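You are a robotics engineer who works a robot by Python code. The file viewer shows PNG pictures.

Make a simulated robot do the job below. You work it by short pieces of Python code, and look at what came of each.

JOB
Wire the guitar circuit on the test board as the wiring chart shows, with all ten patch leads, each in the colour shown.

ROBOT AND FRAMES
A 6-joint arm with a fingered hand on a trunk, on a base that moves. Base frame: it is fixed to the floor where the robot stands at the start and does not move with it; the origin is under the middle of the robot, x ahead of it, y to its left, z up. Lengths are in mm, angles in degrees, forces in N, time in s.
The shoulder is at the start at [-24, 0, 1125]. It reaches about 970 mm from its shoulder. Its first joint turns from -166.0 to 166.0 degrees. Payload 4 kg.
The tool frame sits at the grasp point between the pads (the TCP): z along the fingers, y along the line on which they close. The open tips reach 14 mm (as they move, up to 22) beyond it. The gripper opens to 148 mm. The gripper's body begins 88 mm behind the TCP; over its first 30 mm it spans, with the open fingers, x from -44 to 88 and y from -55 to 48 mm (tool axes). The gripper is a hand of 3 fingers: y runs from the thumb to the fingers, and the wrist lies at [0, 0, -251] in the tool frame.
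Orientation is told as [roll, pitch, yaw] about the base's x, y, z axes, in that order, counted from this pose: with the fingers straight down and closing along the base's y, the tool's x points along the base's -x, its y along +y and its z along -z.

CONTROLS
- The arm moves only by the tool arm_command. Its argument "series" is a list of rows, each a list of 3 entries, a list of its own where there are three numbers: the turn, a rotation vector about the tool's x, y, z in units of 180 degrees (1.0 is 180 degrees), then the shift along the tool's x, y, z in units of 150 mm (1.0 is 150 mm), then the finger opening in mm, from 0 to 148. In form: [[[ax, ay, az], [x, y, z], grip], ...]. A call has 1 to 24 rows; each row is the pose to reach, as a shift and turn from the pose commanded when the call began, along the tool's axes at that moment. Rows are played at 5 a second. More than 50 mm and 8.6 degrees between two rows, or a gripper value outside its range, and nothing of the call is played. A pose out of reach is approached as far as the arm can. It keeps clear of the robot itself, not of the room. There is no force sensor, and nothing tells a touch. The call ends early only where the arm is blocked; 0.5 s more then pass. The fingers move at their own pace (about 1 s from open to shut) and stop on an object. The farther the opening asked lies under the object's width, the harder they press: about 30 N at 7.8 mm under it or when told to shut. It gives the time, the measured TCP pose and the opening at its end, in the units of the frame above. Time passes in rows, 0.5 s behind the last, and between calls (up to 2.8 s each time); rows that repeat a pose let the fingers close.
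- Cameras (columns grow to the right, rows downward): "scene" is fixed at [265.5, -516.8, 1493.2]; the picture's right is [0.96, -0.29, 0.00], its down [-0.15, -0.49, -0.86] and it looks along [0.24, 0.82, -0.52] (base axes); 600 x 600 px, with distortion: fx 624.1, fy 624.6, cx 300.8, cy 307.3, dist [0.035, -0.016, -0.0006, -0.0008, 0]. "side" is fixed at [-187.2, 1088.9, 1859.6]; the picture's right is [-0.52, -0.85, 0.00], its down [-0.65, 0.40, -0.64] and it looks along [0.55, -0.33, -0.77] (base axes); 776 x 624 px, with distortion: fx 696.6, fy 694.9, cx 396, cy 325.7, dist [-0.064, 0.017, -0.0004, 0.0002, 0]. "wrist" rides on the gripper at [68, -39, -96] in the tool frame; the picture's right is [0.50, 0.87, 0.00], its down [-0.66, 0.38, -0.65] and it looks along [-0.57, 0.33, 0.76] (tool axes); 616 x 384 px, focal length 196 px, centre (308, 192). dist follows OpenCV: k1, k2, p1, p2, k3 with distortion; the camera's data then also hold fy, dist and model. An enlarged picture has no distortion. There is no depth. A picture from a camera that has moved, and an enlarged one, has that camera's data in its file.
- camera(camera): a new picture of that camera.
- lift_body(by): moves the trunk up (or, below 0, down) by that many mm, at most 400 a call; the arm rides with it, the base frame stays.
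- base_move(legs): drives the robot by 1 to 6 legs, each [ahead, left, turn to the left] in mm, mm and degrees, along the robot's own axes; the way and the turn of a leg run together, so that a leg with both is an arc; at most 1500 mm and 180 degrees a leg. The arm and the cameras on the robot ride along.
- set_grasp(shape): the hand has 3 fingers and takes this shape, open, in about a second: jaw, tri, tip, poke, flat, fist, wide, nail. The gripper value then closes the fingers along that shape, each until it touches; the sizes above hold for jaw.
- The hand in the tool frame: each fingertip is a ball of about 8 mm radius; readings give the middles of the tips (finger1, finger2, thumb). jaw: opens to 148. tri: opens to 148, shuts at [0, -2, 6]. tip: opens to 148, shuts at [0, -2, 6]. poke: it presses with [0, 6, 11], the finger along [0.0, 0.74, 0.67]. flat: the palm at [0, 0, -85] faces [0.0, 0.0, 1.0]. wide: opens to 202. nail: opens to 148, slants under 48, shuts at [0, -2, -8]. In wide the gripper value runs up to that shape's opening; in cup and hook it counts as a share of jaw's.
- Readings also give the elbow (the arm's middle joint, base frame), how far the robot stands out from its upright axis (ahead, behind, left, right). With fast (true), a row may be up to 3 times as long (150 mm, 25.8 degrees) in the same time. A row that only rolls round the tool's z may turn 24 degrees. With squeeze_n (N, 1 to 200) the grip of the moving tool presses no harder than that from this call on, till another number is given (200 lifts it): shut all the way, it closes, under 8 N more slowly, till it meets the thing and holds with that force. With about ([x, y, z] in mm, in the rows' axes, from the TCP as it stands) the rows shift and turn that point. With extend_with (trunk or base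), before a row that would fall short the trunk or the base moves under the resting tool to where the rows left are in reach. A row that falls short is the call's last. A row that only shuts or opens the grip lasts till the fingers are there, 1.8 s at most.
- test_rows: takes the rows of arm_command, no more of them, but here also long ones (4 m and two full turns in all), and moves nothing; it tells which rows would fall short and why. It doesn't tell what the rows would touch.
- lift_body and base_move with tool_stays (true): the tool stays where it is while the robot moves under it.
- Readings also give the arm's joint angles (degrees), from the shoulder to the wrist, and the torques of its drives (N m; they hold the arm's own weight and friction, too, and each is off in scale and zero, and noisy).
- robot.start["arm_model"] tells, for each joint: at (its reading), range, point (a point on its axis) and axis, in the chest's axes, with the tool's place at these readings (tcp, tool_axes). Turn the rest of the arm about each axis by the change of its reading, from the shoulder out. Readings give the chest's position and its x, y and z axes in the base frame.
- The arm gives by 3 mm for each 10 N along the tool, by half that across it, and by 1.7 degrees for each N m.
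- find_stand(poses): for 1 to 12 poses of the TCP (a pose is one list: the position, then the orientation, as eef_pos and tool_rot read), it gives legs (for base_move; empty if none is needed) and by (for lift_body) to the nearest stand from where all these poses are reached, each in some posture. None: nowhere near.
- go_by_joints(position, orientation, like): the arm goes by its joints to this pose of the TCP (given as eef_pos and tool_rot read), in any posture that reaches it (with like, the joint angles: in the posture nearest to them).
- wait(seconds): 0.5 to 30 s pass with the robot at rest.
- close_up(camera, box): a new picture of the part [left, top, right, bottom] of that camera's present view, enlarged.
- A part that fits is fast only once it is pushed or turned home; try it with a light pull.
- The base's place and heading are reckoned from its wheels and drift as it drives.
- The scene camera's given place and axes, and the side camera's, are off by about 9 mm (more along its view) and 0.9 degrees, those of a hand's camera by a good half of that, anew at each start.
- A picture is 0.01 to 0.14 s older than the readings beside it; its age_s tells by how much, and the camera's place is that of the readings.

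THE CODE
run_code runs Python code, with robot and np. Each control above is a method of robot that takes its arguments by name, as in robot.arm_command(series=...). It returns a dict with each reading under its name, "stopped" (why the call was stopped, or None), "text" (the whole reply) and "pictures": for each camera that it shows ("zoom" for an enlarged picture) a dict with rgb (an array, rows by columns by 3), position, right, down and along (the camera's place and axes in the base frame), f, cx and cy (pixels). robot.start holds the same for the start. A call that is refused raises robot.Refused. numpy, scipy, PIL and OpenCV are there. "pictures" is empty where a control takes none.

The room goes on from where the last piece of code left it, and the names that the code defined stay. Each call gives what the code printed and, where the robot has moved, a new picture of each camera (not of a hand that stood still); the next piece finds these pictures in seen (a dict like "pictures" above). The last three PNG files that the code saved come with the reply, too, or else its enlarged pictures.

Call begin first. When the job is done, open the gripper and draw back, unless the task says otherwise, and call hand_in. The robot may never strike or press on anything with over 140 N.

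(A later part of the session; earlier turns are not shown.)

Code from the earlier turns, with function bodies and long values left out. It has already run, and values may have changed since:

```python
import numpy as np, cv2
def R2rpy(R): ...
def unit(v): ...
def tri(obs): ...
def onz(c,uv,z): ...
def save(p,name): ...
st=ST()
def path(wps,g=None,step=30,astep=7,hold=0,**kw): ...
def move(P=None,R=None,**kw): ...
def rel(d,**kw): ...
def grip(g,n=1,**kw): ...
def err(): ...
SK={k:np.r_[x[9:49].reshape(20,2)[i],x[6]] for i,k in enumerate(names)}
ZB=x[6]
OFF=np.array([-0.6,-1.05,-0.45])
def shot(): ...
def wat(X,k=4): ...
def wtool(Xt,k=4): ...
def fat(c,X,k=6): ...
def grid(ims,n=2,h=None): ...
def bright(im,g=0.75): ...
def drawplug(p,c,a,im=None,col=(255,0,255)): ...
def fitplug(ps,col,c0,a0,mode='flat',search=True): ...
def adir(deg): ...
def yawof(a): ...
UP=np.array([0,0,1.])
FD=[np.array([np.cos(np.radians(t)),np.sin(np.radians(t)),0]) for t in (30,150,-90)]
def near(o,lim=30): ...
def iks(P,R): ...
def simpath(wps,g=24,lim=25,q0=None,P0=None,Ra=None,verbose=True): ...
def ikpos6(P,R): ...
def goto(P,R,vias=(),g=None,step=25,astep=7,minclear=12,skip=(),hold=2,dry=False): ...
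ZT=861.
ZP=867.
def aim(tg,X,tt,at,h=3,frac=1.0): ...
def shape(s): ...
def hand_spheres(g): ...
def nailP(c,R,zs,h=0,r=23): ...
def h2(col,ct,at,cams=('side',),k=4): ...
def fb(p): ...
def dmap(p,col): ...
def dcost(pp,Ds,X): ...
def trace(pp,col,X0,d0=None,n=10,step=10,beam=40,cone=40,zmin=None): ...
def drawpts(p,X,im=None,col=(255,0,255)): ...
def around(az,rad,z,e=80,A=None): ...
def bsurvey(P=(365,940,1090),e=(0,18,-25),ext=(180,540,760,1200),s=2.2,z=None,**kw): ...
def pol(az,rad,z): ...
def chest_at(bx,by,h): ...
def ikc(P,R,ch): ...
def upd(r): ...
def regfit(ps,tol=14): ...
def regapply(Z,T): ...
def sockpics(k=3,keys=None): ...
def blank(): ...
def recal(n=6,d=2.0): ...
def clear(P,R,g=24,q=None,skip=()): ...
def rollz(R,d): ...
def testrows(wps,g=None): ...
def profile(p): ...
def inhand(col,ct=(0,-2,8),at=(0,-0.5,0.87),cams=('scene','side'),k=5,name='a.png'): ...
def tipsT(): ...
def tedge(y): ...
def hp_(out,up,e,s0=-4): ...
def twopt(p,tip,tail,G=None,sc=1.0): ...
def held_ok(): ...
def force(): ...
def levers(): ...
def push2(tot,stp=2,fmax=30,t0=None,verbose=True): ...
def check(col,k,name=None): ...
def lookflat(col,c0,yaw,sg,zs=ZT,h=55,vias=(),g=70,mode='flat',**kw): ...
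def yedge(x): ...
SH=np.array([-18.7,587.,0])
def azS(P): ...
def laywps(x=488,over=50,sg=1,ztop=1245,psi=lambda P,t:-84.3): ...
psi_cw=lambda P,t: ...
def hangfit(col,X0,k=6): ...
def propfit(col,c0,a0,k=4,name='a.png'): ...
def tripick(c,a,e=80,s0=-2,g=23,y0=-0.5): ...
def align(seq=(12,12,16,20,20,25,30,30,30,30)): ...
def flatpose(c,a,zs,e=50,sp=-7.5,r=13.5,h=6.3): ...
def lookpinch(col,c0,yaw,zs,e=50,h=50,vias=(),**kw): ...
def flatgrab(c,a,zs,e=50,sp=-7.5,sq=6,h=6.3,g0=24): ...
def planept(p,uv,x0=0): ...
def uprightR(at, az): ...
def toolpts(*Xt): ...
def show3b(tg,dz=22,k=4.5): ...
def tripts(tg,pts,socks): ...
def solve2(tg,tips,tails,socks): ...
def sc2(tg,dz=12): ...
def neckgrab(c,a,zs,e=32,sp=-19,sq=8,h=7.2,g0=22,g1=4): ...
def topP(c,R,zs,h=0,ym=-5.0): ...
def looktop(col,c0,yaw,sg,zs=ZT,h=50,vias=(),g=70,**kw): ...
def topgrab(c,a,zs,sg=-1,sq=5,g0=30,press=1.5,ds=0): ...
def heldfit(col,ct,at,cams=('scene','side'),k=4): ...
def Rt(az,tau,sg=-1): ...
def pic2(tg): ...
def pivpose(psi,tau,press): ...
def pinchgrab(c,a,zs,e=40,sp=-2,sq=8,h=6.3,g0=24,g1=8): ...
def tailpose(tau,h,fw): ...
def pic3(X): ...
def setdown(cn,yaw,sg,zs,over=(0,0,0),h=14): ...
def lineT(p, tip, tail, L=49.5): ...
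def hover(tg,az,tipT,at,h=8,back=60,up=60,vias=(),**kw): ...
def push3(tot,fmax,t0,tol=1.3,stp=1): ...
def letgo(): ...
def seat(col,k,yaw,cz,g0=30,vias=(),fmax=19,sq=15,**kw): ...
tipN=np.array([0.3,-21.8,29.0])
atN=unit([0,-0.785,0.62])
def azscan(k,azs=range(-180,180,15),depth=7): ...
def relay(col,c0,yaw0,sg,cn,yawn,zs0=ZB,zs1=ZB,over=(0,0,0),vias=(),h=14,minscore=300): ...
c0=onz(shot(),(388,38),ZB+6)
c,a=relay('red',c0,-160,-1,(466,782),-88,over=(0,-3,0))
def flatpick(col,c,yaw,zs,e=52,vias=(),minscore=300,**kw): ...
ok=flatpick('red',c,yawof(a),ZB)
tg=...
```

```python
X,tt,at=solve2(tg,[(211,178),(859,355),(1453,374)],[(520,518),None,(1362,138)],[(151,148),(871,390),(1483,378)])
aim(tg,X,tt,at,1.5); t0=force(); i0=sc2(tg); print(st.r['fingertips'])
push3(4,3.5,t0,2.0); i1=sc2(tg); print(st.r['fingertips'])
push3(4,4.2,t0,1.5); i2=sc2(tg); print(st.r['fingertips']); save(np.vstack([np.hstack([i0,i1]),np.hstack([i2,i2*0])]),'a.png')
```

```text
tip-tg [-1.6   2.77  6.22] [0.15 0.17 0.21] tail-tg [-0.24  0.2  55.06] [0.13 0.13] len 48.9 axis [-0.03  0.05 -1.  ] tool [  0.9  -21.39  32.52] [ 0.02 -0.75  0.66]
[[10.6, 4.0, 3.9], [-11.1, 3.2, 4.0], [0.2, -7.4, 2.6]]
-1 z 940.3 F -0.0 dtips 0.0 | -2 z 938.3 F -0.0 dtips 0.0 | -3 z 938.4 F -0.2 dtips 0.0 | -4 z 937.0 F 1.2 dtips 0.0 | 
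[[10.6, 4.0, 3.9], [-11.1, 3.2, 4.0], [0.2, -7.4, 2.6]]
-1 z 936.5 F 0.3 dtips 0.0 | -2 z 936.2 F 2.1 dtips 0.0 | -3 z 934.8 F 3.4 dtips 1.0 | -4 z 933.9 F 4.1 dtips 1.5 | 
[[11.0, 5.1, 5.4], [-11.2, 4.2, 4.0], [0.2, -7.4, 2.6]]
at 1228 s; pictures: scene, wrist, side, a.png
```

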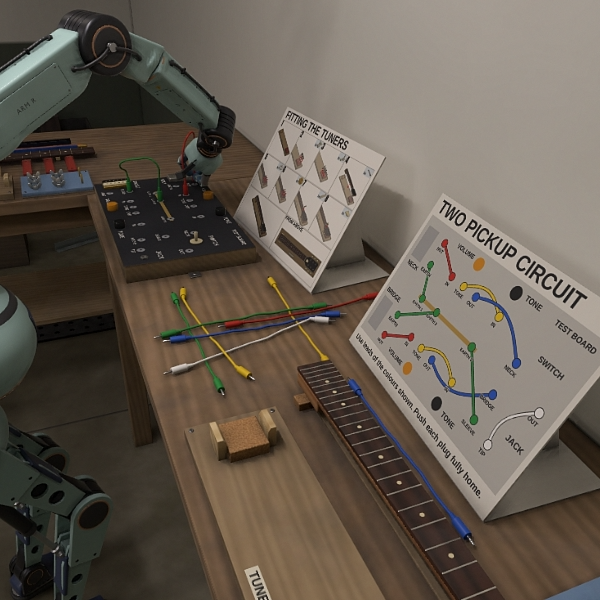

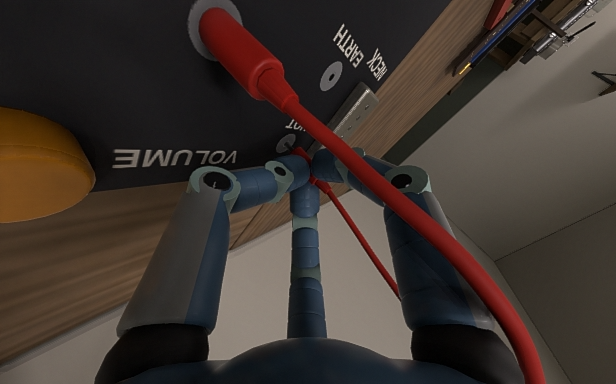

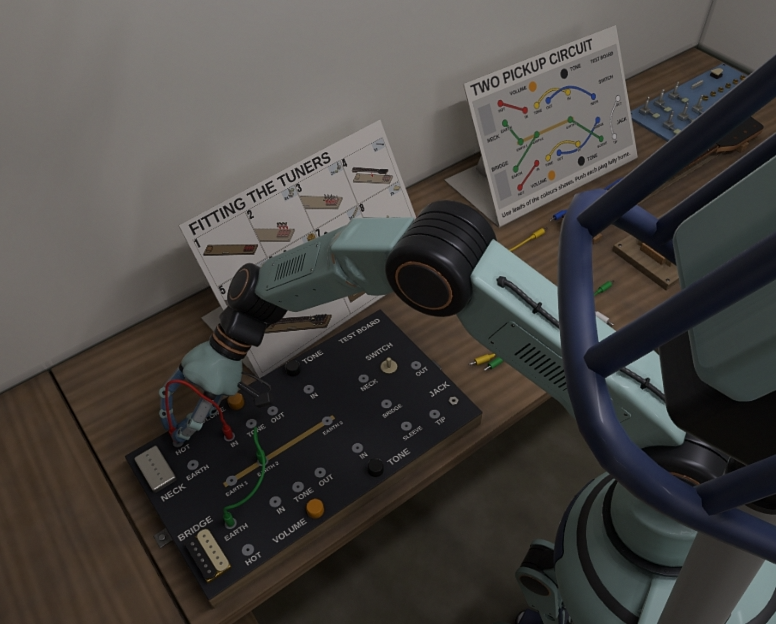

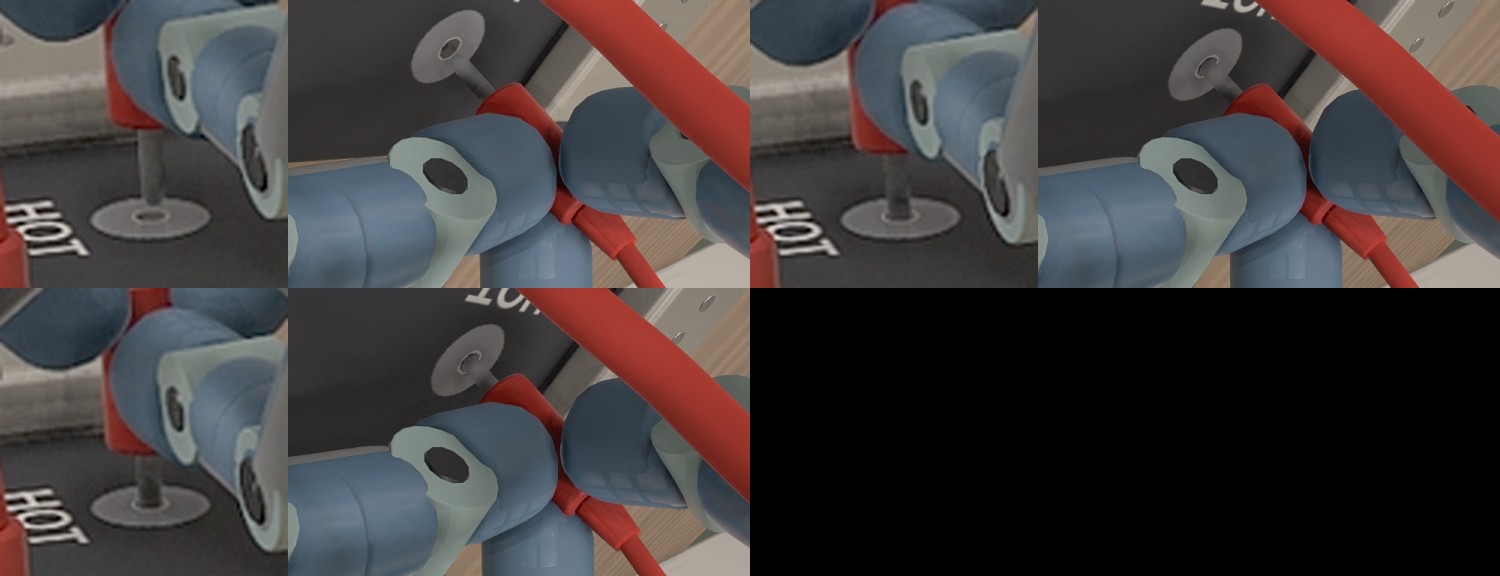

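```python
push3(2,5,t0,1.5); letgo(); ims=check('red','nHOT'); save(np.hstack(ims),'a.png')
```

```text
-1 z 934.5 F 3.9 dtips 0.7 | -2 z 934.5 F 4.1 dtips 0.7 | 
open [[20.8, 11.2, 6.0], [-18.9, 10.6, 5.4], [0.3, -23.2, 6.3]] [0.67 2.19 0.98]
nHOT centre [ 15.36 -10.99  24.23] axis [ 0.1  -0.14 -0.98] score 169
at 1233 s; pictures: scene, wrist, side, a.png
```

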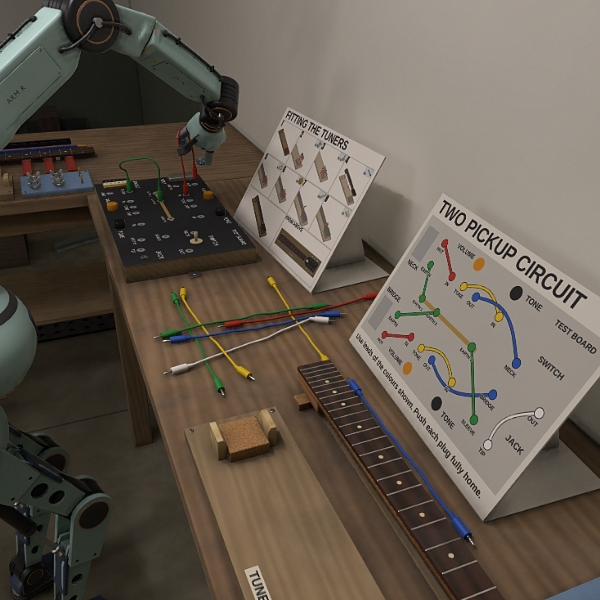

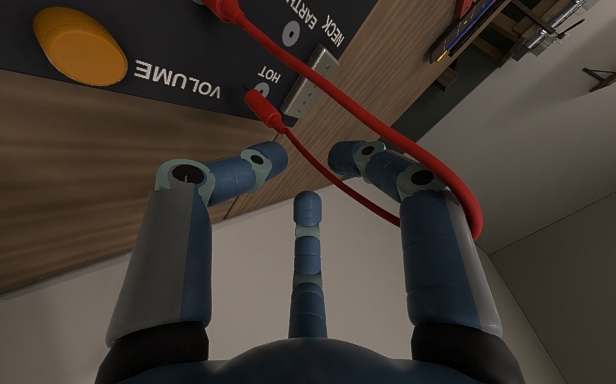

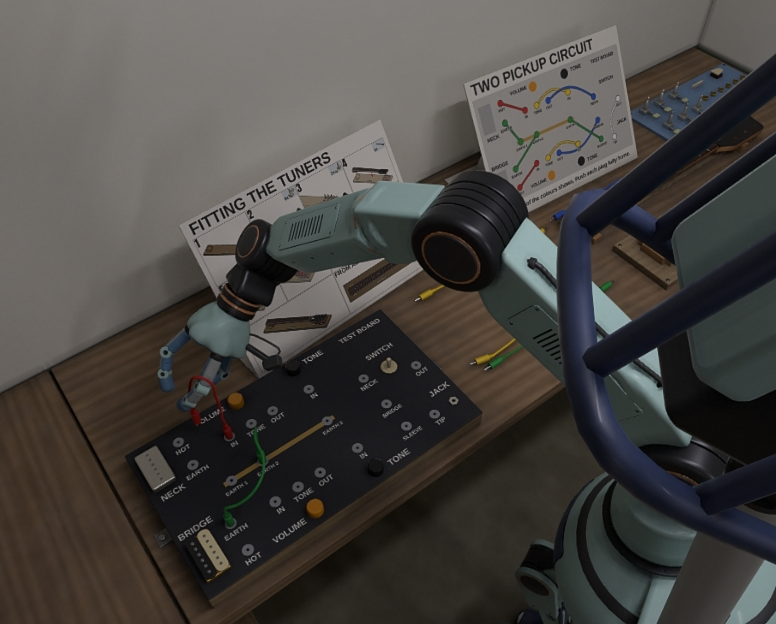

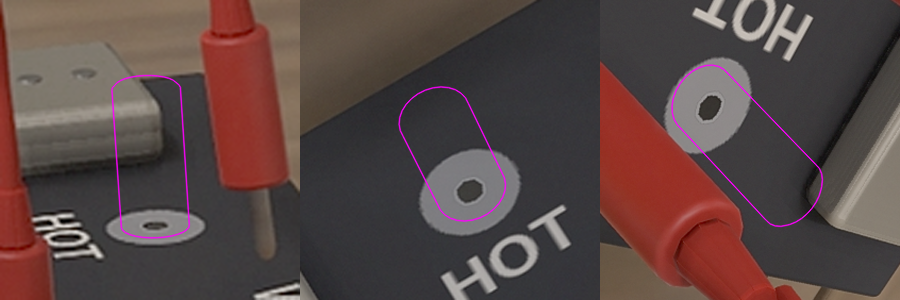

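```python
R=st.Rc
wps=[(st.Pc+[-15,-70,5],R),(st.Pc+[-25,-140,-10],R)]; ok,q,w,qs=simpath(wps,30); assert ok and min(v[0] for v in w.values())>5
path(wps,step=10,hold=2)
save(grid([bright(fat('side',[450,980,950],4)),bright(fat('scene',[450,980,950],5))],2,520),'a.png')
```

```text
ok end q [  13.25   32.39    0.     97.8    63.48   58.75 -129.29] {}
at 1240 s; pictures: scene, wrist, side, a.png
```

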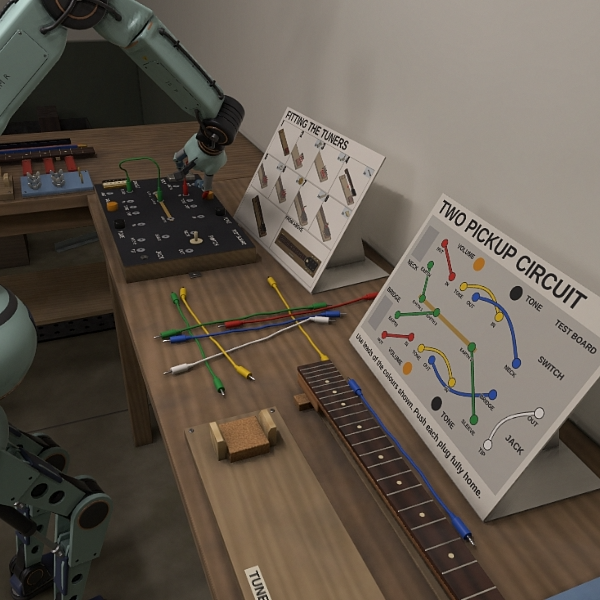

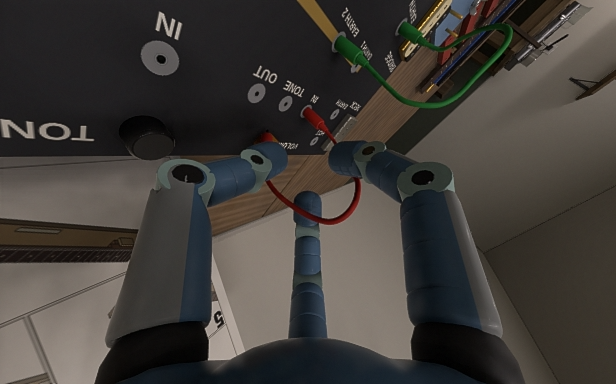

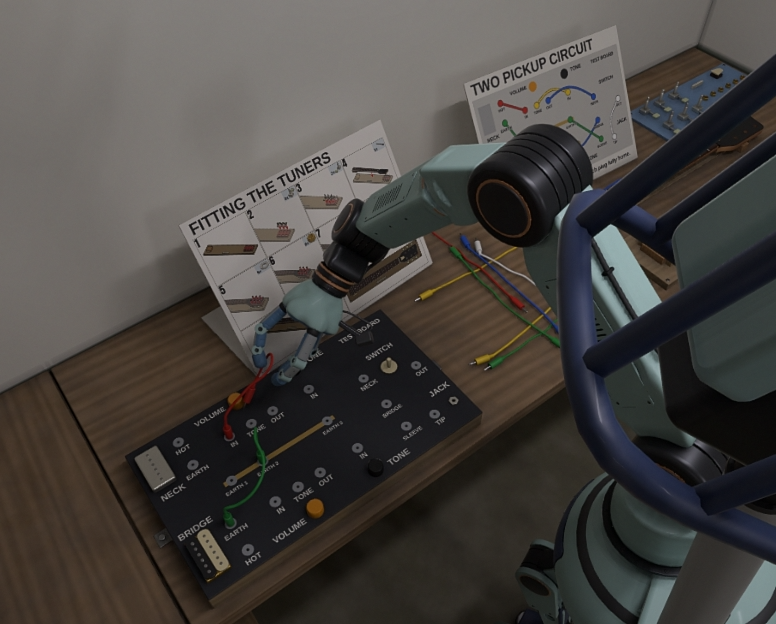

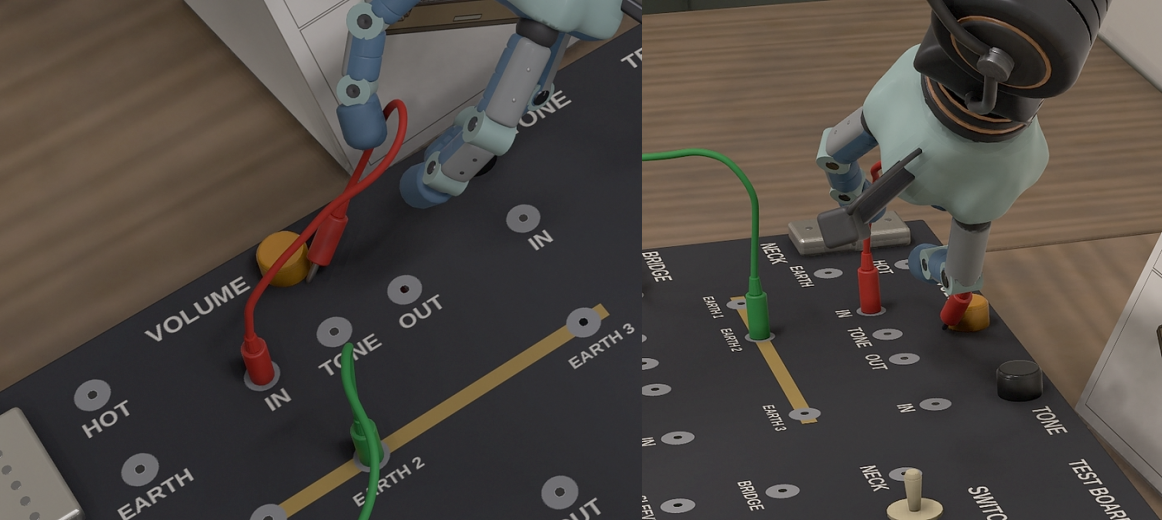

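```python
rel([-5,-50,10],step=10); rel([-20,-10,70],step=15,hold=2)
X=np.array([472,965,925.]); pp=[fb(fat('side',X,6)),fb(fat('scene',X,6)),wat(X,3)]
save(grid([bright(p) for p in pp],3,480),'a.png')
```

```text
at 1243 s; pictures: scene, wrist, side, a.png
```

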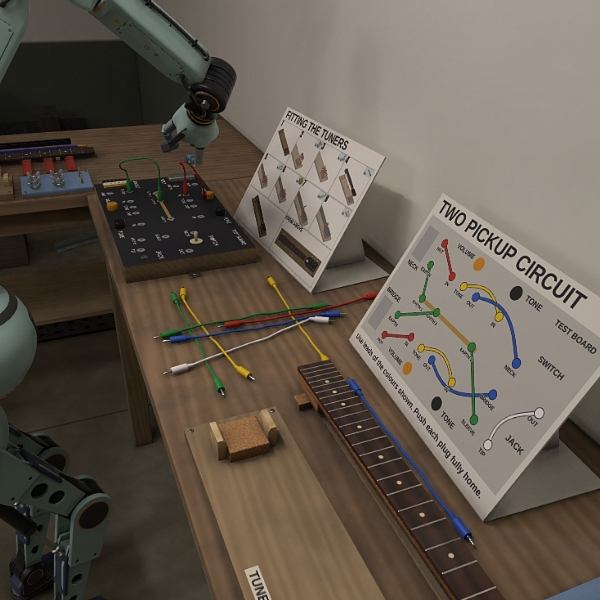

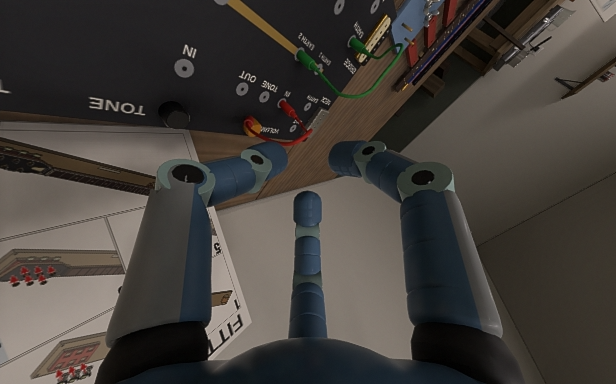

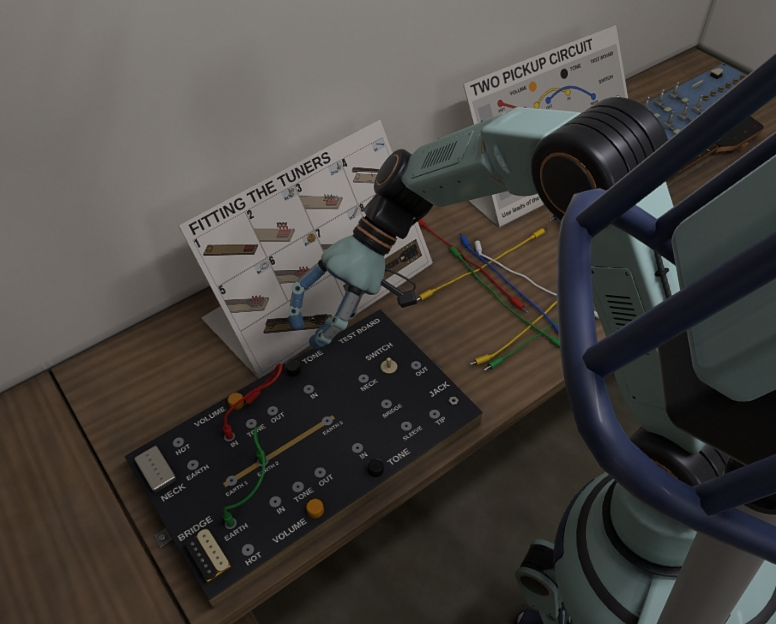

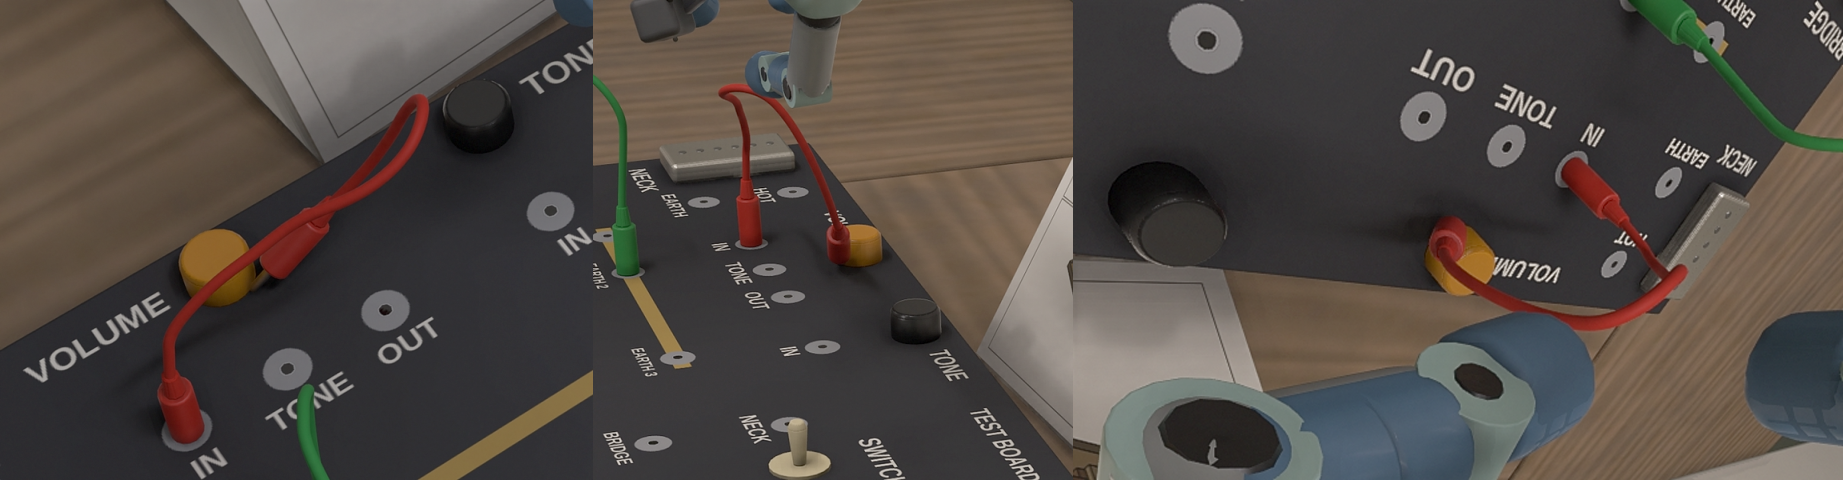

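```python
c0,e=tri([(pp[0],np.array((293,248))*624/480),(pp[1],np.array((838-593,246))*600/480)]); print(c0,e)
c,a,s=fitplug(pp,'red',c0,unit([-0.2,0.75,-0.6]),'free'); print(c,a,s,'lean',np.degrees(np.arcsin(-a[2])),yawof(a))
p2=[fb(fat('side',[455,970,950],5)),fb(fat('scene',[455,970,950],6)),wat([455,970,960],2)]
Xc,cs=trace(p2,'red',c-a*23,-a,n=24); print(Xc.round(),cs)
save(grid([drawpts(p,Xc,drawplug(p,c,a)) for p in p2],3,480),'a.png')
```

```text
[474.65 967.43 918.44] [0.14 0.14]
[474.49 965.86 920.5 ] [ 0.1   0.72 -0.69] 281.50531693112544 lean 43.447381237992985 82.40187179805714
[[ 472.  949.  936.]
 [ 470.  942.  943.]
 [ 468.  937.  951.]
 [ 465.  932.  959.]
 [ 462.  928.  968.]
 [ 459.  925.  977.]
 [ 456.  923.  986.]
 [ 451.  922.  995.]
 [ 446.  922. 1004.]
 [ 441.  921. 1012.]
 [ 433.  921. 1018.]
 [ 424.  926. 1020.]
 [ 419.  934. 1017.]
 [ 418.  943. 1012.]
 [ 421.  952. 1008.]
 [ 424.  960. 1004.]
 [ 426.  969. 1000.]
 [ 429.  977.  994.]
 [ 430.  985.  990.]
 [ 432.  993.  984.]
 [ 434. 1000.  977.]
 [ 435. 1008.  971.]
 [ 437. 1015.  964.]
 [ 437. 1022.  956.]
 [ 436. 1025.  947.]] 1.0735928490643702
at 1243 s; pictures: a.png
```

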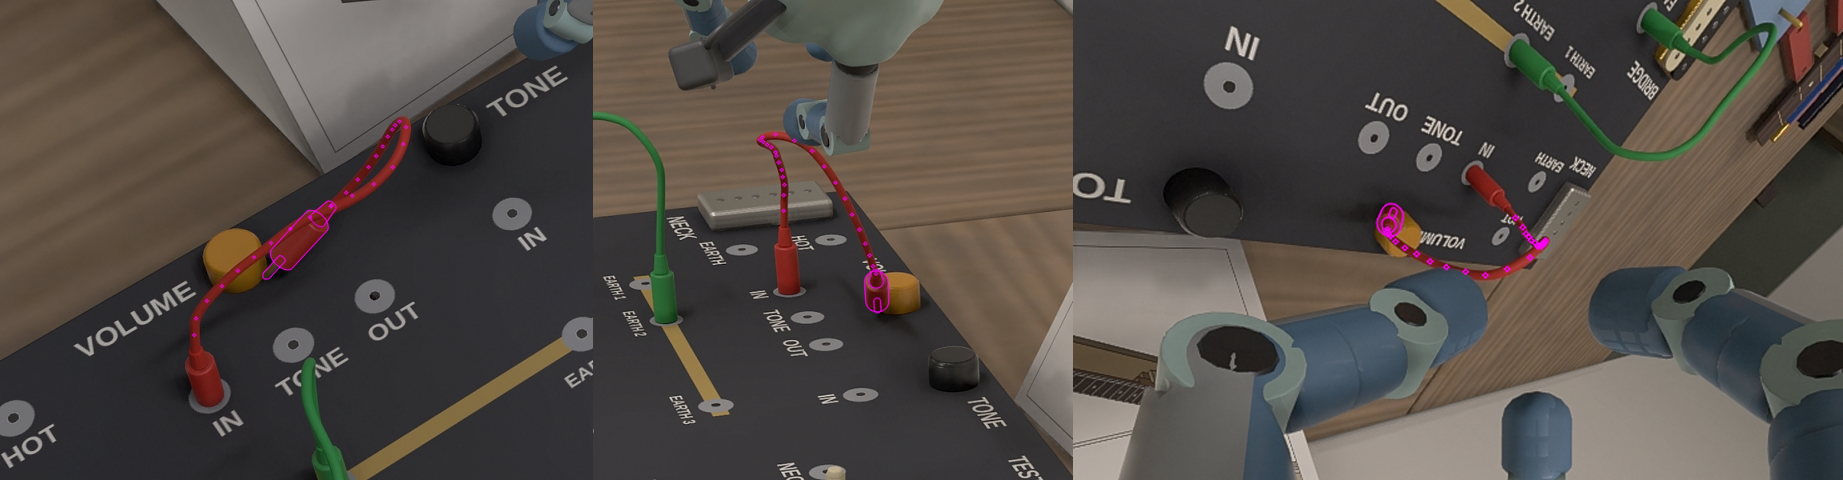

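```python
import inspect
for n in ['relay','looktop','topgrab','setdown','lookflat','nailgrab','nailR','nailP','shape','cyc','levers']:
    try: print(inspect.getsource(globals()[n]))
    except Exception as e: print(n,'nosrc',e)
print('OFF',OFF,'FD',FD,'tipN',tipN,'atN',atN,'SH',SH, 'ZT',ZT,'ZP',ZP)
print(st.P,R2rpy(st.R),st.q,st.r['fingertips'])
X=np.array([440,980,930.])
p1=fat('scene',X,2.5); p2=fat('side',X,3)
save(grid([bright(p1),bright(p2)],2,600),'a.png')
```

```text
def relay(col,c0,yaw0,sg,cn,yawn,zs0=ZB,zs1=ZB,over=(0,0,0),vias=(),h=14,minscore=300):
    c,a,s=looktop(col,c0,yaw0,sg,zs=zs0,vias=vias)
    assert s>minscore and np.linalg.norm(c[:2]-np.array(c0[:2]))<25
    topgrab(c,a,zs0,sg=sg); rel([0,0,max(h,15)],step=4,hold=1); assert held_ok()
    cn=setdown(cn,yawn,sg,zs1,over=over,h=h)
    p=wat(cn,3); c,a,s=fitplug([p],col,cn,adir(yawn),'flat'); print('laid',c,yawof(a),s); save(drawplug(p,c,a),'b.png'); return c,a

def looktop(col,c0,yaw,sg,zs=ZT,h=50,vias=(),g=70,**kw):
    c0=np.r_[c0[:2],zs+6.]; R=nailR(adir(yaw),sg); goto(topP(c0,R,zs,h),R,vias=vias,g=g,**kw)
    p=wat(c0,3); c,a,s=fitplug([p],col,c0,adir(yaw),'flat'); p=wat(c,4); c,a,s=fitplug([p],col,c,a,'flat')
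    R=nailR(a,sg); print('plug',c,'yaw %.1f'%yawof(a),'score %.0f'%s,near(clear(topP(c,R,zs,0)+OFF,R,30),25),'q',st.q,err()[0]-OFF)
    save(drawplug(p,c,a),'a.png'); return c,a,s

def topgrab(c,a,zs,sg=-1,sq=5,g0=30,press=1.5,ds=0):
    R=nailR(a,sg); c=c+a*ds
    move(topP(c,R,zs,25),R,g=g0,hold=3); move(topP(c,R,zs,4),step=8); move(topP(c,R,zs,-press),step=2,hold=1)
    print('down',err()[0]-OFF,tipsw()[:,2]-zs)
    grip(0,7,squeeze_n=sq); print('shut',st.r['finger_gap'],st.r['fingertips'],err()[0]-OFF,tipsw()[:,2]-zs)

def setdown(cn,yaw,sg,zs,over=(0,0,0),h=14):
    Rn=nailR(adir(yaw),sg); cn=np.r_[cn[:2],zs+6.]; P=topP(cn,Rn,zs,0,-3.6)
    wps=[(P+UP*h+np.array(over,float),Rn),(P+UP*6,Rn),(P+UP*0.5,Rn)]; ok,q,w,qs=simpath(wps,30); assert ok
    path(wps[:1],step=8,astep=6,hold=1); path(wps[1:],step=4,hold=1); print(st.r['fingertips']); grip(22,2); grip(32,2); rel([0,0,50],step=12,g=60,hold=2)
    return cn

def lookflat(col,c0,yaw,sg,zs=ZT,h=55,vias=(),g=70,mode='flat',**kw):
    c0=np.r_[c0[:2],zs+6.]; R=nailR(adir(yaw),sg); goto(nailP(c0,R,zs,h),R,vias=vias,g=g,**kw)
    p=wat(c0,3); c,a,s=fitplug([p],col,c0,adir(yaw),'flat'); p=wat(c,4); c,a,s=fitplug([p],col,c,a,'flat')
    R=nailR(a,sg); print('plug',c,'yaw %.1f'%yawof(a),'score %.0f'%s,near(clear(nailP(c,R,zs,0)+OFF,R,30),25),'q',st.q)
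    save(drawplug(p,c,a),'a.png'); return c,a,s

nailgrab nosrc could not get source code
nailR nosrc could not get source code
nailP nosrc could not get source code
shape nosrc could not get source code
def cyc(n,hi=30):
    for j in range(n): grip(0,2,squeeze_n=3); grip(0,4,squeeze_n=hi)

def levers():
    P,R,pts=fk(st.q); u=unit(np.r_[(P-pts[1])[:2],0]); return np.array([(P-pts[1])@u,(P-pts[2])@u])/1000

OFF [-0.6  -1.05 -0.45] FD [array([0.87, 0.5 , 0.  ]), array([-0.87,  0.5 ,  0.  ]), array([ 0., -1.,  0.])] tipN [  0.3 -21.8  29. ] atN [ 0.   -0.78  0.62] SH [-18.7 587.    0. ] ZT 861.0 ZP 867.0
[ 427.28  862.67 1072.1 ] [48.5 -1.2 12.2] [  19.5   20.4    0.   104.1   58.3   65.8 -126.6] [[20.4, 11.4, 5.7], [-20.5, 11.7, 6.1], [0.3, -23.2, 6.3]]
at 1243 s; pictures: a.png
```

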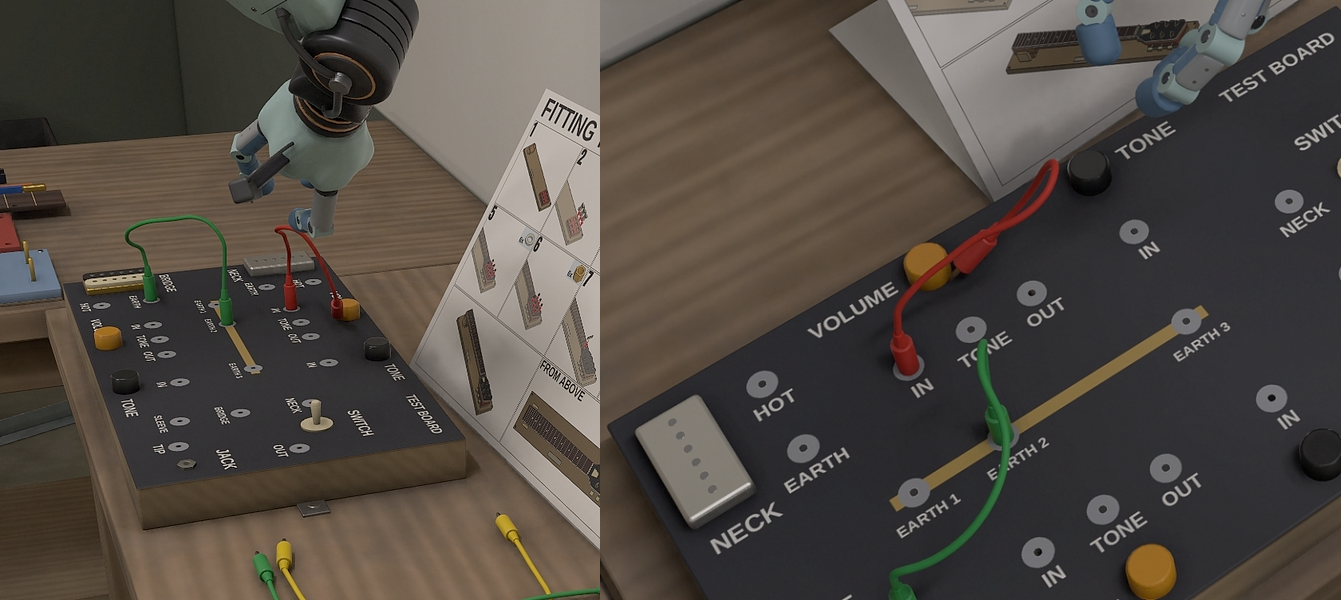

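```python
hs=hand_spheres(24); print(type(hs), [np.array(h).shape for h in hs] if isinstance(hs,tuple) else np.array(hs).shape)
print(np.round(np.c_[hs[0],hs[1]],0) if isinstance(hs,tuple) else np.round(hs,0))
print(np.round(Xc,0))
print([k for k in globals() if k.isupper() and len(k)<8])
print(clear(st.P,st.R,24))
```

```text
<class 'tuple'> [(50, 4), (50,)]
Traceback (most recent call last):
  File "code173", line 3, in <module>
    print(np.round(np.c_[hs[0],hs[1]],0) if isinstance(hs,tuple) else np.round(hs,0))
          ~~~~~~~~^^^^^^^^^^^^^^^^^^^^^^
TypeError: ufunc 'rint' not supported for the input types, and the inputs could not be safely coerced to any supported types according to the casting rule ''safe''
at 1243 s; pictures: none, as the robot has not moved
```

```python
for s_,n_ in zip(*hs): print(n_,np.round(s_).astype(int).tolist(),end='; ')
print(); print(np.round(Xc,0).tolist())
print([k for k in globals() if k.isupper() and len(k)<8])
print(clear(st.P,st.R,24))
```

```text
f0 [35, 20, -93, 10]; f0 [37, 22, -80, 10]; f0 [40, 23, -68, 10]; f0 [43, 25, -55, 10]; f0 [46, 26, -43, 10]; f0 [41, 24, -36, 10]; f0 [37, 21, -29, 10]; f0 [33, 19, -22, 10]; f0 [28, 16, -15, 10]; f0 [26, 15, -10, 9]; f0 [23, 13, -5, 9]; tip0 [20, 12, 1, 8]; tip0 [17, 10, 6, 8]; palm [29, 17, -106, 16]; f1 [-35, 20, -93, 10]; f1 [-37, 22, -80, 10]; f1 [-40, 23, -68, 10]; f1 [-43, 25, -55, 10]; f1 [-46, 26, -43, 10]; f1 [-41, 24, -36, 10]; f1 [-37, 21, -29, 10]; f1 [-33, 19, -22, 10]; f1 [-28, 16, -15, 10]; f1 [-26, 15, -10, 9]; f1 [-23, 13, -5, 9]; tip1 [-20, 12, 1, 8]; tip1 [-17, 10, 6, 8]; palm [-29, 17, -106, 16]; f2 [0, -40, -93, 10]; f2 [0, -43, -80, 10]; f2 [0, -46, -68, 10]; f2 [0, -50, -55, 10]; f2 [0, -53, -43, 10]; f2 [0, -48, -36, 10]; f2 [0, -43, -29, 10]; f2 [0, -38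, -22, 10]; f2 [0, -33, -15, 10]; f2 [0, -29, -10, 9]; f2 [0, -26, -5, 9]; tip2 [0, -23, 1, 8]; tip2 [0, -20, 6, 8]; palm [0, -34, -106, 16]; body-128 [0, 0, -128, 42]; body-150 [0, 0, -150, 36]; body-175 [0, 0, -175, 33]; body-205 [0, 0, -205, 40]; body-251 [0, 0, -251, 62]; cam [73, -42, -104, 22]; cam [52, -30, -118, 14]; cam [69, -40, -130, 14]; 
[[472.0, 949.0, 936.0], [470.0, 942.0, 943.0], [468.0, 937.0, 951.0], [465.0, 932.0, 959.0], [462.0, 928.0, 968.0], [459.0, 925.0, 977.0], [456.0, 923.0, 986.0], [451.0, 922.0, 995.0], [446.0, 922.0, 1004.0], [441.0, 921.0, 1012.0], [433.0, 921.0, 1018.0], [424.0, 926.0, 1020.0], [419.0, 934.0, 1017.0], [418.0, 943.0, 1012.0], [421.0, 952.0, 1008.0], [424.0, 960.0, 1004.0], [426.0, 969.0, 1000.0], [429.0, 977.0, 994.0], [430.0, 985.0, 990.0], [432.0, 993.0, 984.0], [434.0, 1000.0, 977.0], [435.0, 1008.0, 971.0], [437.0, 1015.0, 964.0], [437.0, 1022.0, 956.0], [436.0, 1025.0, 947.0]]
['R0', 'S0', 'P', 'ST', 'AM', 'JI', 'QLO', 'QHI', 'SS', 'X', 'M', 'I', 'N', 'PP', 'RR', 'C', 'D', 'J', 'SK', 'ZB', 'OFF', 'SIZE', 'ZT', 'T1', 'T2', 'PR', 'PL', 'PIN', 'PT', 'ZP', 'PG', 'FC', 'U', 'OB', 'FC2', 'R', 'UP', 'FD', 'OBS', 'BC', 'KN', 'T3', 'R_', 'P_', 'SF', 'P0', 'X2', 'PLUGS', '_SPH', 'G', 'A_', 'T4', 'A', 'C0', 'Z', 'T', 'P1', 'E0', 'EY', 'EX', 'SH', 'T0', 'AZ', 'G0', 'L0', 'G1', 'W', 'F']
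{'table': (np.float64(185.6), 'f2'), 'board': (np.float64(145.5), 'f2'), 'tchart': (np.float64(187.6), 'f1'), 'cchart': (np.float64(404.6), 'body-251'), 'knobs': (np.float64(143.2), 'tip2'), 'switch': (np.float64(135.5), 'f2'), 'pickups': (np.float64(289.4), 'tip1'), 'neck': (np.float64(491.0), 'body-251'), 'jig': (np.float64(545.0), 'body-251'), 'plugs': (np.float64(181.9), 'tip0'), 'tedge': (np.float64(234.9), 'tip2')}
at 1243 s; pictures: none, as the robot has not moved
```

```python
c=np.array([474.5,965.9,920.5]); a=unit(np.array([0.1,0.72,-0.69]))
def cordclear(P,R,X,g=24):
    S,_=hand_spheres(g); S=np.array(S); W=P+S[:,:3]@R.T
    d=np.linalg.norm(W[:,None]-X[None],axis=2)-S[:,3:4]-2
    i,j=np.unravel_index(d.argmin(),d.shape); return d.min(),_[i],j
res_=[]
e1=unit(np.cross(a,UP)); e2=np.cross(e1,a)
for gam in (0,10,20,28):
  for ph in (range(0,360,45) if gam else [0]):
    z=unit(a*np.cos(np.radians(gam))+np.sin(np.radians(gam))*(e1*np.cos(np.radians(ph))+e2*np.sin(np.radians(ph))))
    x0=unit(np.cross(UP,z)); R0_=np.c_[x0,np.cross(z,x0),z]
    for ro in range(0,360,15):
        R=rollz(R0_,ro); P=c-a*2-z*6
        o=clear(P,R,24); dm=min(v[0] for v in o.values())
        if dm<1.5: continue
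        cc=cordclear(P,R,Xc[2:]); ca=min(cordclear(P-z*k,R,Xc[1:],34)[0] for k in (20,40,60,80,100))
        res_.append((cc[0],ca,dm,gam,ph,ro,cc[1],cc[2],R,P))
res_.sort(key=lambda r:-min(r[0],r[1]+4)+0.15*r[3])
for r in res_[:25]:
    qs=iks(r[9],r[8]); print(np.round(r[:3],1),r[3:8],'z',r[8][:,2].round(2),'thumb',(r[8]@FD[2]).round(2),[q[[0,3,4,5,6]].round().astype(int).tolist() for q in qs])
```

```text
[22.6 10.8  3.2] (10, 135, 195, 'f2', np.int64(0)) z [-0.01  0.81 -0.59] thumb [0.25 0.57 0.78] [[11, 99, -97, -52, -124], [11, 99, 83, 52, 56]]
[20.5 10.   9.5] (10, 180, 180, 'f2', np.int64(5)) z [-0.07  0.73 -0.68] thumb [-0.07  0.67  0.74] [[9, 94, -110, -50, -129], [9, 94, 70, 50, 51]]
[20.5 10.   9.5] (10, 180, 300, 'f1', np.int64(5)) z [-0.07  0.73 -0.68] thumb [ 0.9  -0.25 -0.37] [[9, 94, -110, -50, -9], [9, 94, 70, 50, 171]]
[12.3 11.1  3. ] (0, 0, 195, 'body-128', np.int64(6)) z [ 0.1   0.72 -0.69] thumb [0.35 0.62 0.7 ] [[7, 104, -95, -40, -117], [7, 104, 85, 40, 63]]
[12.3 11.1  3. ] (0, 0, 315, 'body-128', np.int64(6)) z [ 0.1   0.72 -0.69] thumb [ 0.63 -0.58 -0.51] [[7, 104, -95, -40, 3]]
[19.6 10.4  8.4] (20, 180, 180, 'f1', np.int64(0)) z [-0.25  0.72 -0.65] thumb [-0.21  0.61  0.76] [[11, 83, -119, -62, -130], [11, 83, 61, 62, 50]]
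[19.6 10.4  5.9] (20, 180, 300, 'f0', np.int64(0)) z [-0.25  0.72 -0.65] thumb [ 0.92 -0.03 -0.38] [[11, 83, -119, -62, -10], [11, 83, 61, 62, 170]]
[19.8 11.2  5. ] (28, 180, 60, 'f2', np.int64(0)) z [-0.38  0.7  -0.61] thumb [-0.62 -0.68 -0.4 ] [[11, 73, 57, 73, -71], [11, 73, -123, -73, 109]]
[19.8 11.2  5. ] (28, 180, 180, 'f1', np.int64(0)) z [-0.38  0.7  -0.61] thumb [-0.29  0.54  0.79] [[11, 73, -123, -73, -131], [11, 73, 57, 73, 49]]
[19.8 11.2  5. ] (28, 180, 300, 'f0', np.int64(0)) z [-0.38  0.7  -0.61] thumb [ 0.91  0.14 -0.4 ] [[11, 73, -123, -73, -11], [11, 73, 57, 73, 169]]
[13.9  8.2  8.1] (10, 225, 165, 'body-128', np.int64(6)) z [-0.03  0.64 -0.77] thumb [-0.3   0.73  0.62] [[7, 95, -117, -44, -134], [7, 95, 63, 44, 46]]
[13.9  8.2  8.1] (10, 225, 285, 'body-128', np.int64(6)) z [-0.03  0.64 -0.77] thumb [ 0.98 -0.15 -0.17] [[7, 95, -117, -44, -14], [7, 95, 63, 44, 166]]
[13.4  9.7  4.6] (20, 180, 45, 'f0', np.int64(5)) z [-0.25  0.72 -0.65] thumb [-0.52 -0.66 -0.54] [[11, 83, 61, 62, -85], [11, 83, -119, -62, 95]]
[13.4  9.7  4.6] (20, 180, 165, 'f2', np.int64(5)) z [-0.25  0.72 -0.65] thumb [-0.45  0.51  0.74] [[11, 83, -119, -62, -145], [11, 83, 61, 62, 35]]
[13.4  9.7  4.6] (20, 180, 285, 'f1', np.int64(5)) z [-0.25  0.72 -0.65] thumb [ 0.97  0.15 -0.2 ] [[11, 83, -119, -62, -25], [11, 83, 61, 62, 155]]
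[19.8  7.8  5.5] (10, 180, 315, 'f0', np.int64(0)) z [-0.07  0.73 -0.68] thumb [ 0.75 -0.41 -0.52] [[9, 94, -110, -50, 6]]
[19.8  7.8  5.5] (10, 180, 195, 'f1', np.int64(0)) z [-0.07  0.73 -0.68] thumb [0.19 0.68 0.71] [[9, 94, -110, -50, -114], [9, 94, 70, 50, 66]]
[12.3  5.8  9.7] (0, 0, 180, 'body-128', np.int64(6)) z [ 0.1   0.72 -0.69] thumb [0.09 0.68 0.73] [[7, 104, -95, -40, -132], [7, 104, 85, 40, 48]]
[12.3  5.8  9.7] (0, 0, 300, 'body-128', np.int64(6)) z [ 0.1   0.72 -0.69] thumb [ 0.81 -0.46 -0.36] [[7, 104, -95, -40, -12], [7, 104, 85, 40, 168]]
[13.9  6.8 11.6] (10, 225, 180, 'body-128', np.int64(6)) z [-0.03  0.64 -0.77] thumb [-0.04  0.77  0.64] [[7, 95, -117, -44, -119], [7, 95, 63, 44, 61]]
[13.9  6.8 11.6] (10, 225, 300, 'body-128', np.int64(6)) z [-0.03  0.64 -0.77] thumb [ 0.89 -0.34 -0.32] [[7, 95, -117, -44, 1]]
[14.5  9.4  1.6] (28, 180, 45, 'f0', np.int64(4)) z [-0.38  0.7  -0.61] thumb [-0.42 -0.71 -0.56] [[11, 73, 57, 73, -86], [11, 73, -123, -73, 94]]
[14.5  9.4  1.6] (28, 180, 165, 'f2', np.int64(4)) z [-0.38  0.7  -0.61] thumb [-0.51  0.39  0.77] [[11, 73, -123, -73, -146], [11, 73, 57, 73, 34]]
[14.5  9.4  1.6] (28, 180, 285, 'f1', np.int64(4)) z [-0.38  0.7  -0.61] thumb [ 0.92  0.32 -0.21] [[11, 73, -123, -73, -26], [11, 73, 57, 73, 154]]
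[10.6  6.3  5.5] (10, 180, 45, 'f0', np.int64(6)) z [-0.07  0.73 -0.68] thumb [-0.66 -0.55 -0.52] [[9, 94, 70, 50, -84], [9, 94, -110, -50, 96]]
at 1243 s; pictures: none, as the robot has not moved
```

```python
r=[r for r in res_ if r[3:6]==(10,180,180)][0]; Rg,Pg=r[8],r[9]
Pa=Pg-Rg[:,2]*130
print(Pa, ikpos6(Pa,Rg))
wps=[(st.Pc+np.array([30,-20,10]),rollz(st.Rc,0))]
goto(Pa+UP*30,Rg,g=34,vias=[(np.array([470,850,1075.]),rollz(st.Rc,90))]); print(st.q)
move(Pa-OFF,Rg,step=15); move(Pg-Rg[:,2]*55-OFF,Rg,step=10,hold=2)
recal(4)
c,a,s=propfit('red',c,a)
```

```text
[ 484.33  865.   1014.08] [19.77 30.08  0.   97.32 61.06 60.64 54.87]
Traceback (most recent call last):
  File "code176", line 6, in <module>
    goto(Pa+UP*30,Rg,g=34,vias=[(np.array([470,850,1075.]),rollz(st.Rc,90))]); print(st.q)
    ~~~~^^^^^^^^^^^^^^^^^^^^^^^^^^^^^^^^^^^^^^^^^^^^^^^^^^^^^^^^^^^^^^^^^^^^^
ValueError: setting an array element with a sequence. The requested array has an inhomogeneous shape after 2 dimensions. The detected shape was (2, 3) + inhomogeneous part.
at 1243 s; pictures: none, as the robot has not moved
```

```python
goto(Pa+UP*30,Rg,g=34,vias=[[470,850,1075.]]); print(st.q)
move(Pa-OFF,Rg,step=15); move(Pg-Rg[:,2]*55-OFF,Rg,step=10,hold=2)
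recal(4)
c,a,s=propfit('red',c,a)
```

```text
ok end q [19.92 27.36  0.   96.34 59.27 62.59 58.45] {}
[19.9 27.4  0.  96.7 59.7 62.5 57.5]
recal [0.36 0.76 1.24] [0.16 0.37 0.49] [ 0.34 -0.54  0.25] [0.   0.04 0.  ]
prop c [474.83 965.42 919.76] a [ 0.1   0.71 -0.7 ] lean 44.1 yaw 81.9 tip z 40.65759882525947 out -283.3 score 289
at 1256 s; pictures: scene, wrist, side, a.png
```

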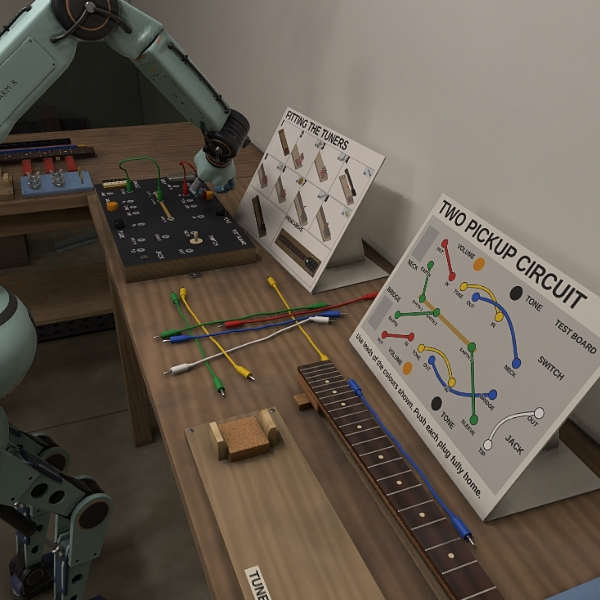

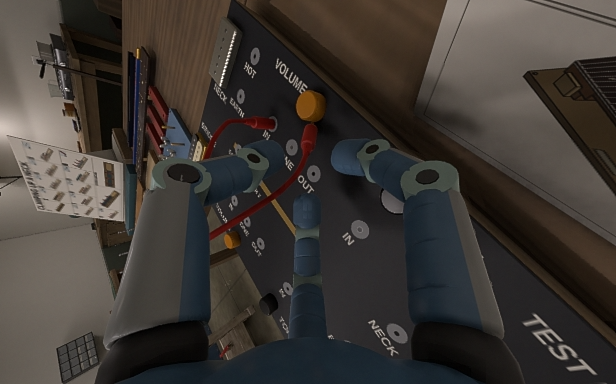

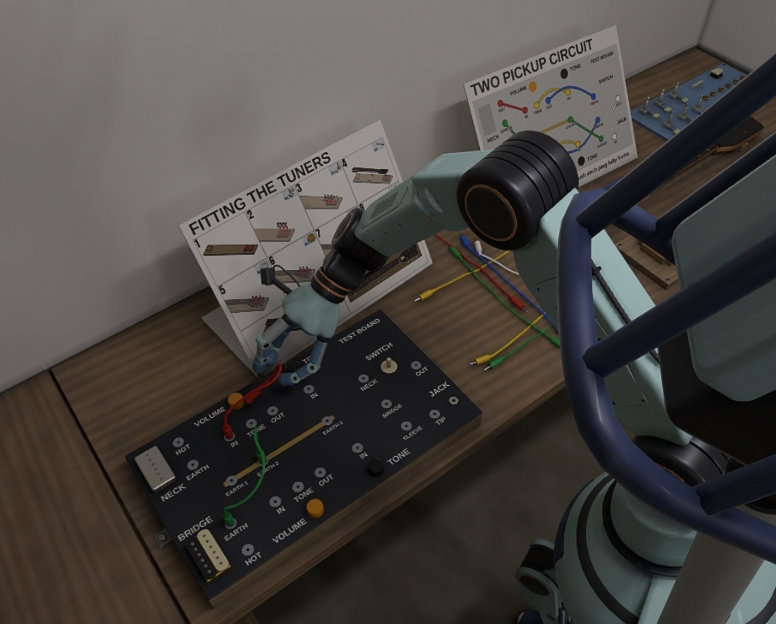

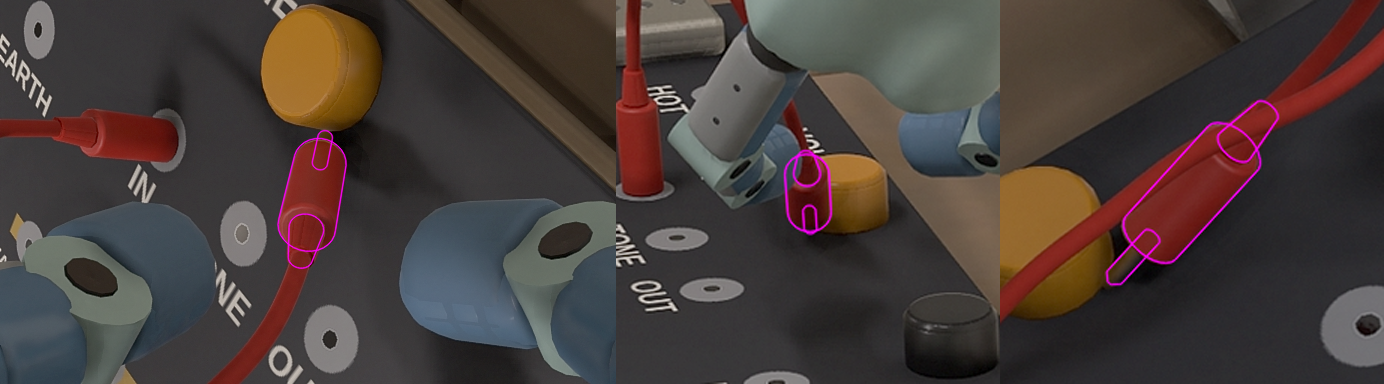

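```python
Pg=c-a*2-Rg[:,2]*6
print(near(clear(Pg,Rg,26),20))
move(Pg-Rg[:,2]*20-OFF,Rg,g=26,step=8); move(Pg-OFF,Rg,step=4,hold=2); print('down',err()[0]-OFF)
im=bright(wtool([0,-2,8],5))
grip(15,1,squeeze_n=8); grip(0,5,squeeze_n=8); print('shut',st.r['fingertips'])
im2=bright(wtool([0,-2,8],5))
if held_ok():
    rel(-a*8+UP*10,step=4,hold=1); print(st.r['fingertips'])
save(np.hstack([im,im2]),'a.png')
```

```text
{'board': (8.4, 'f0'), 'knobs': (13.6, 'tip0')}
down [ 0.78 -0.22 -2.02]
shut [[11.6, 6.0, 4.6], [-10.0, 5.4, 5.8], [0.2, -11.1, 6.1]]
[[11.6, 6.0, 4.6], [-10.0, 5.4, 5.8], [0.2, -11.1, 6.1]]
at 1263 s; pictures: scene, wrist, side, a.png
```

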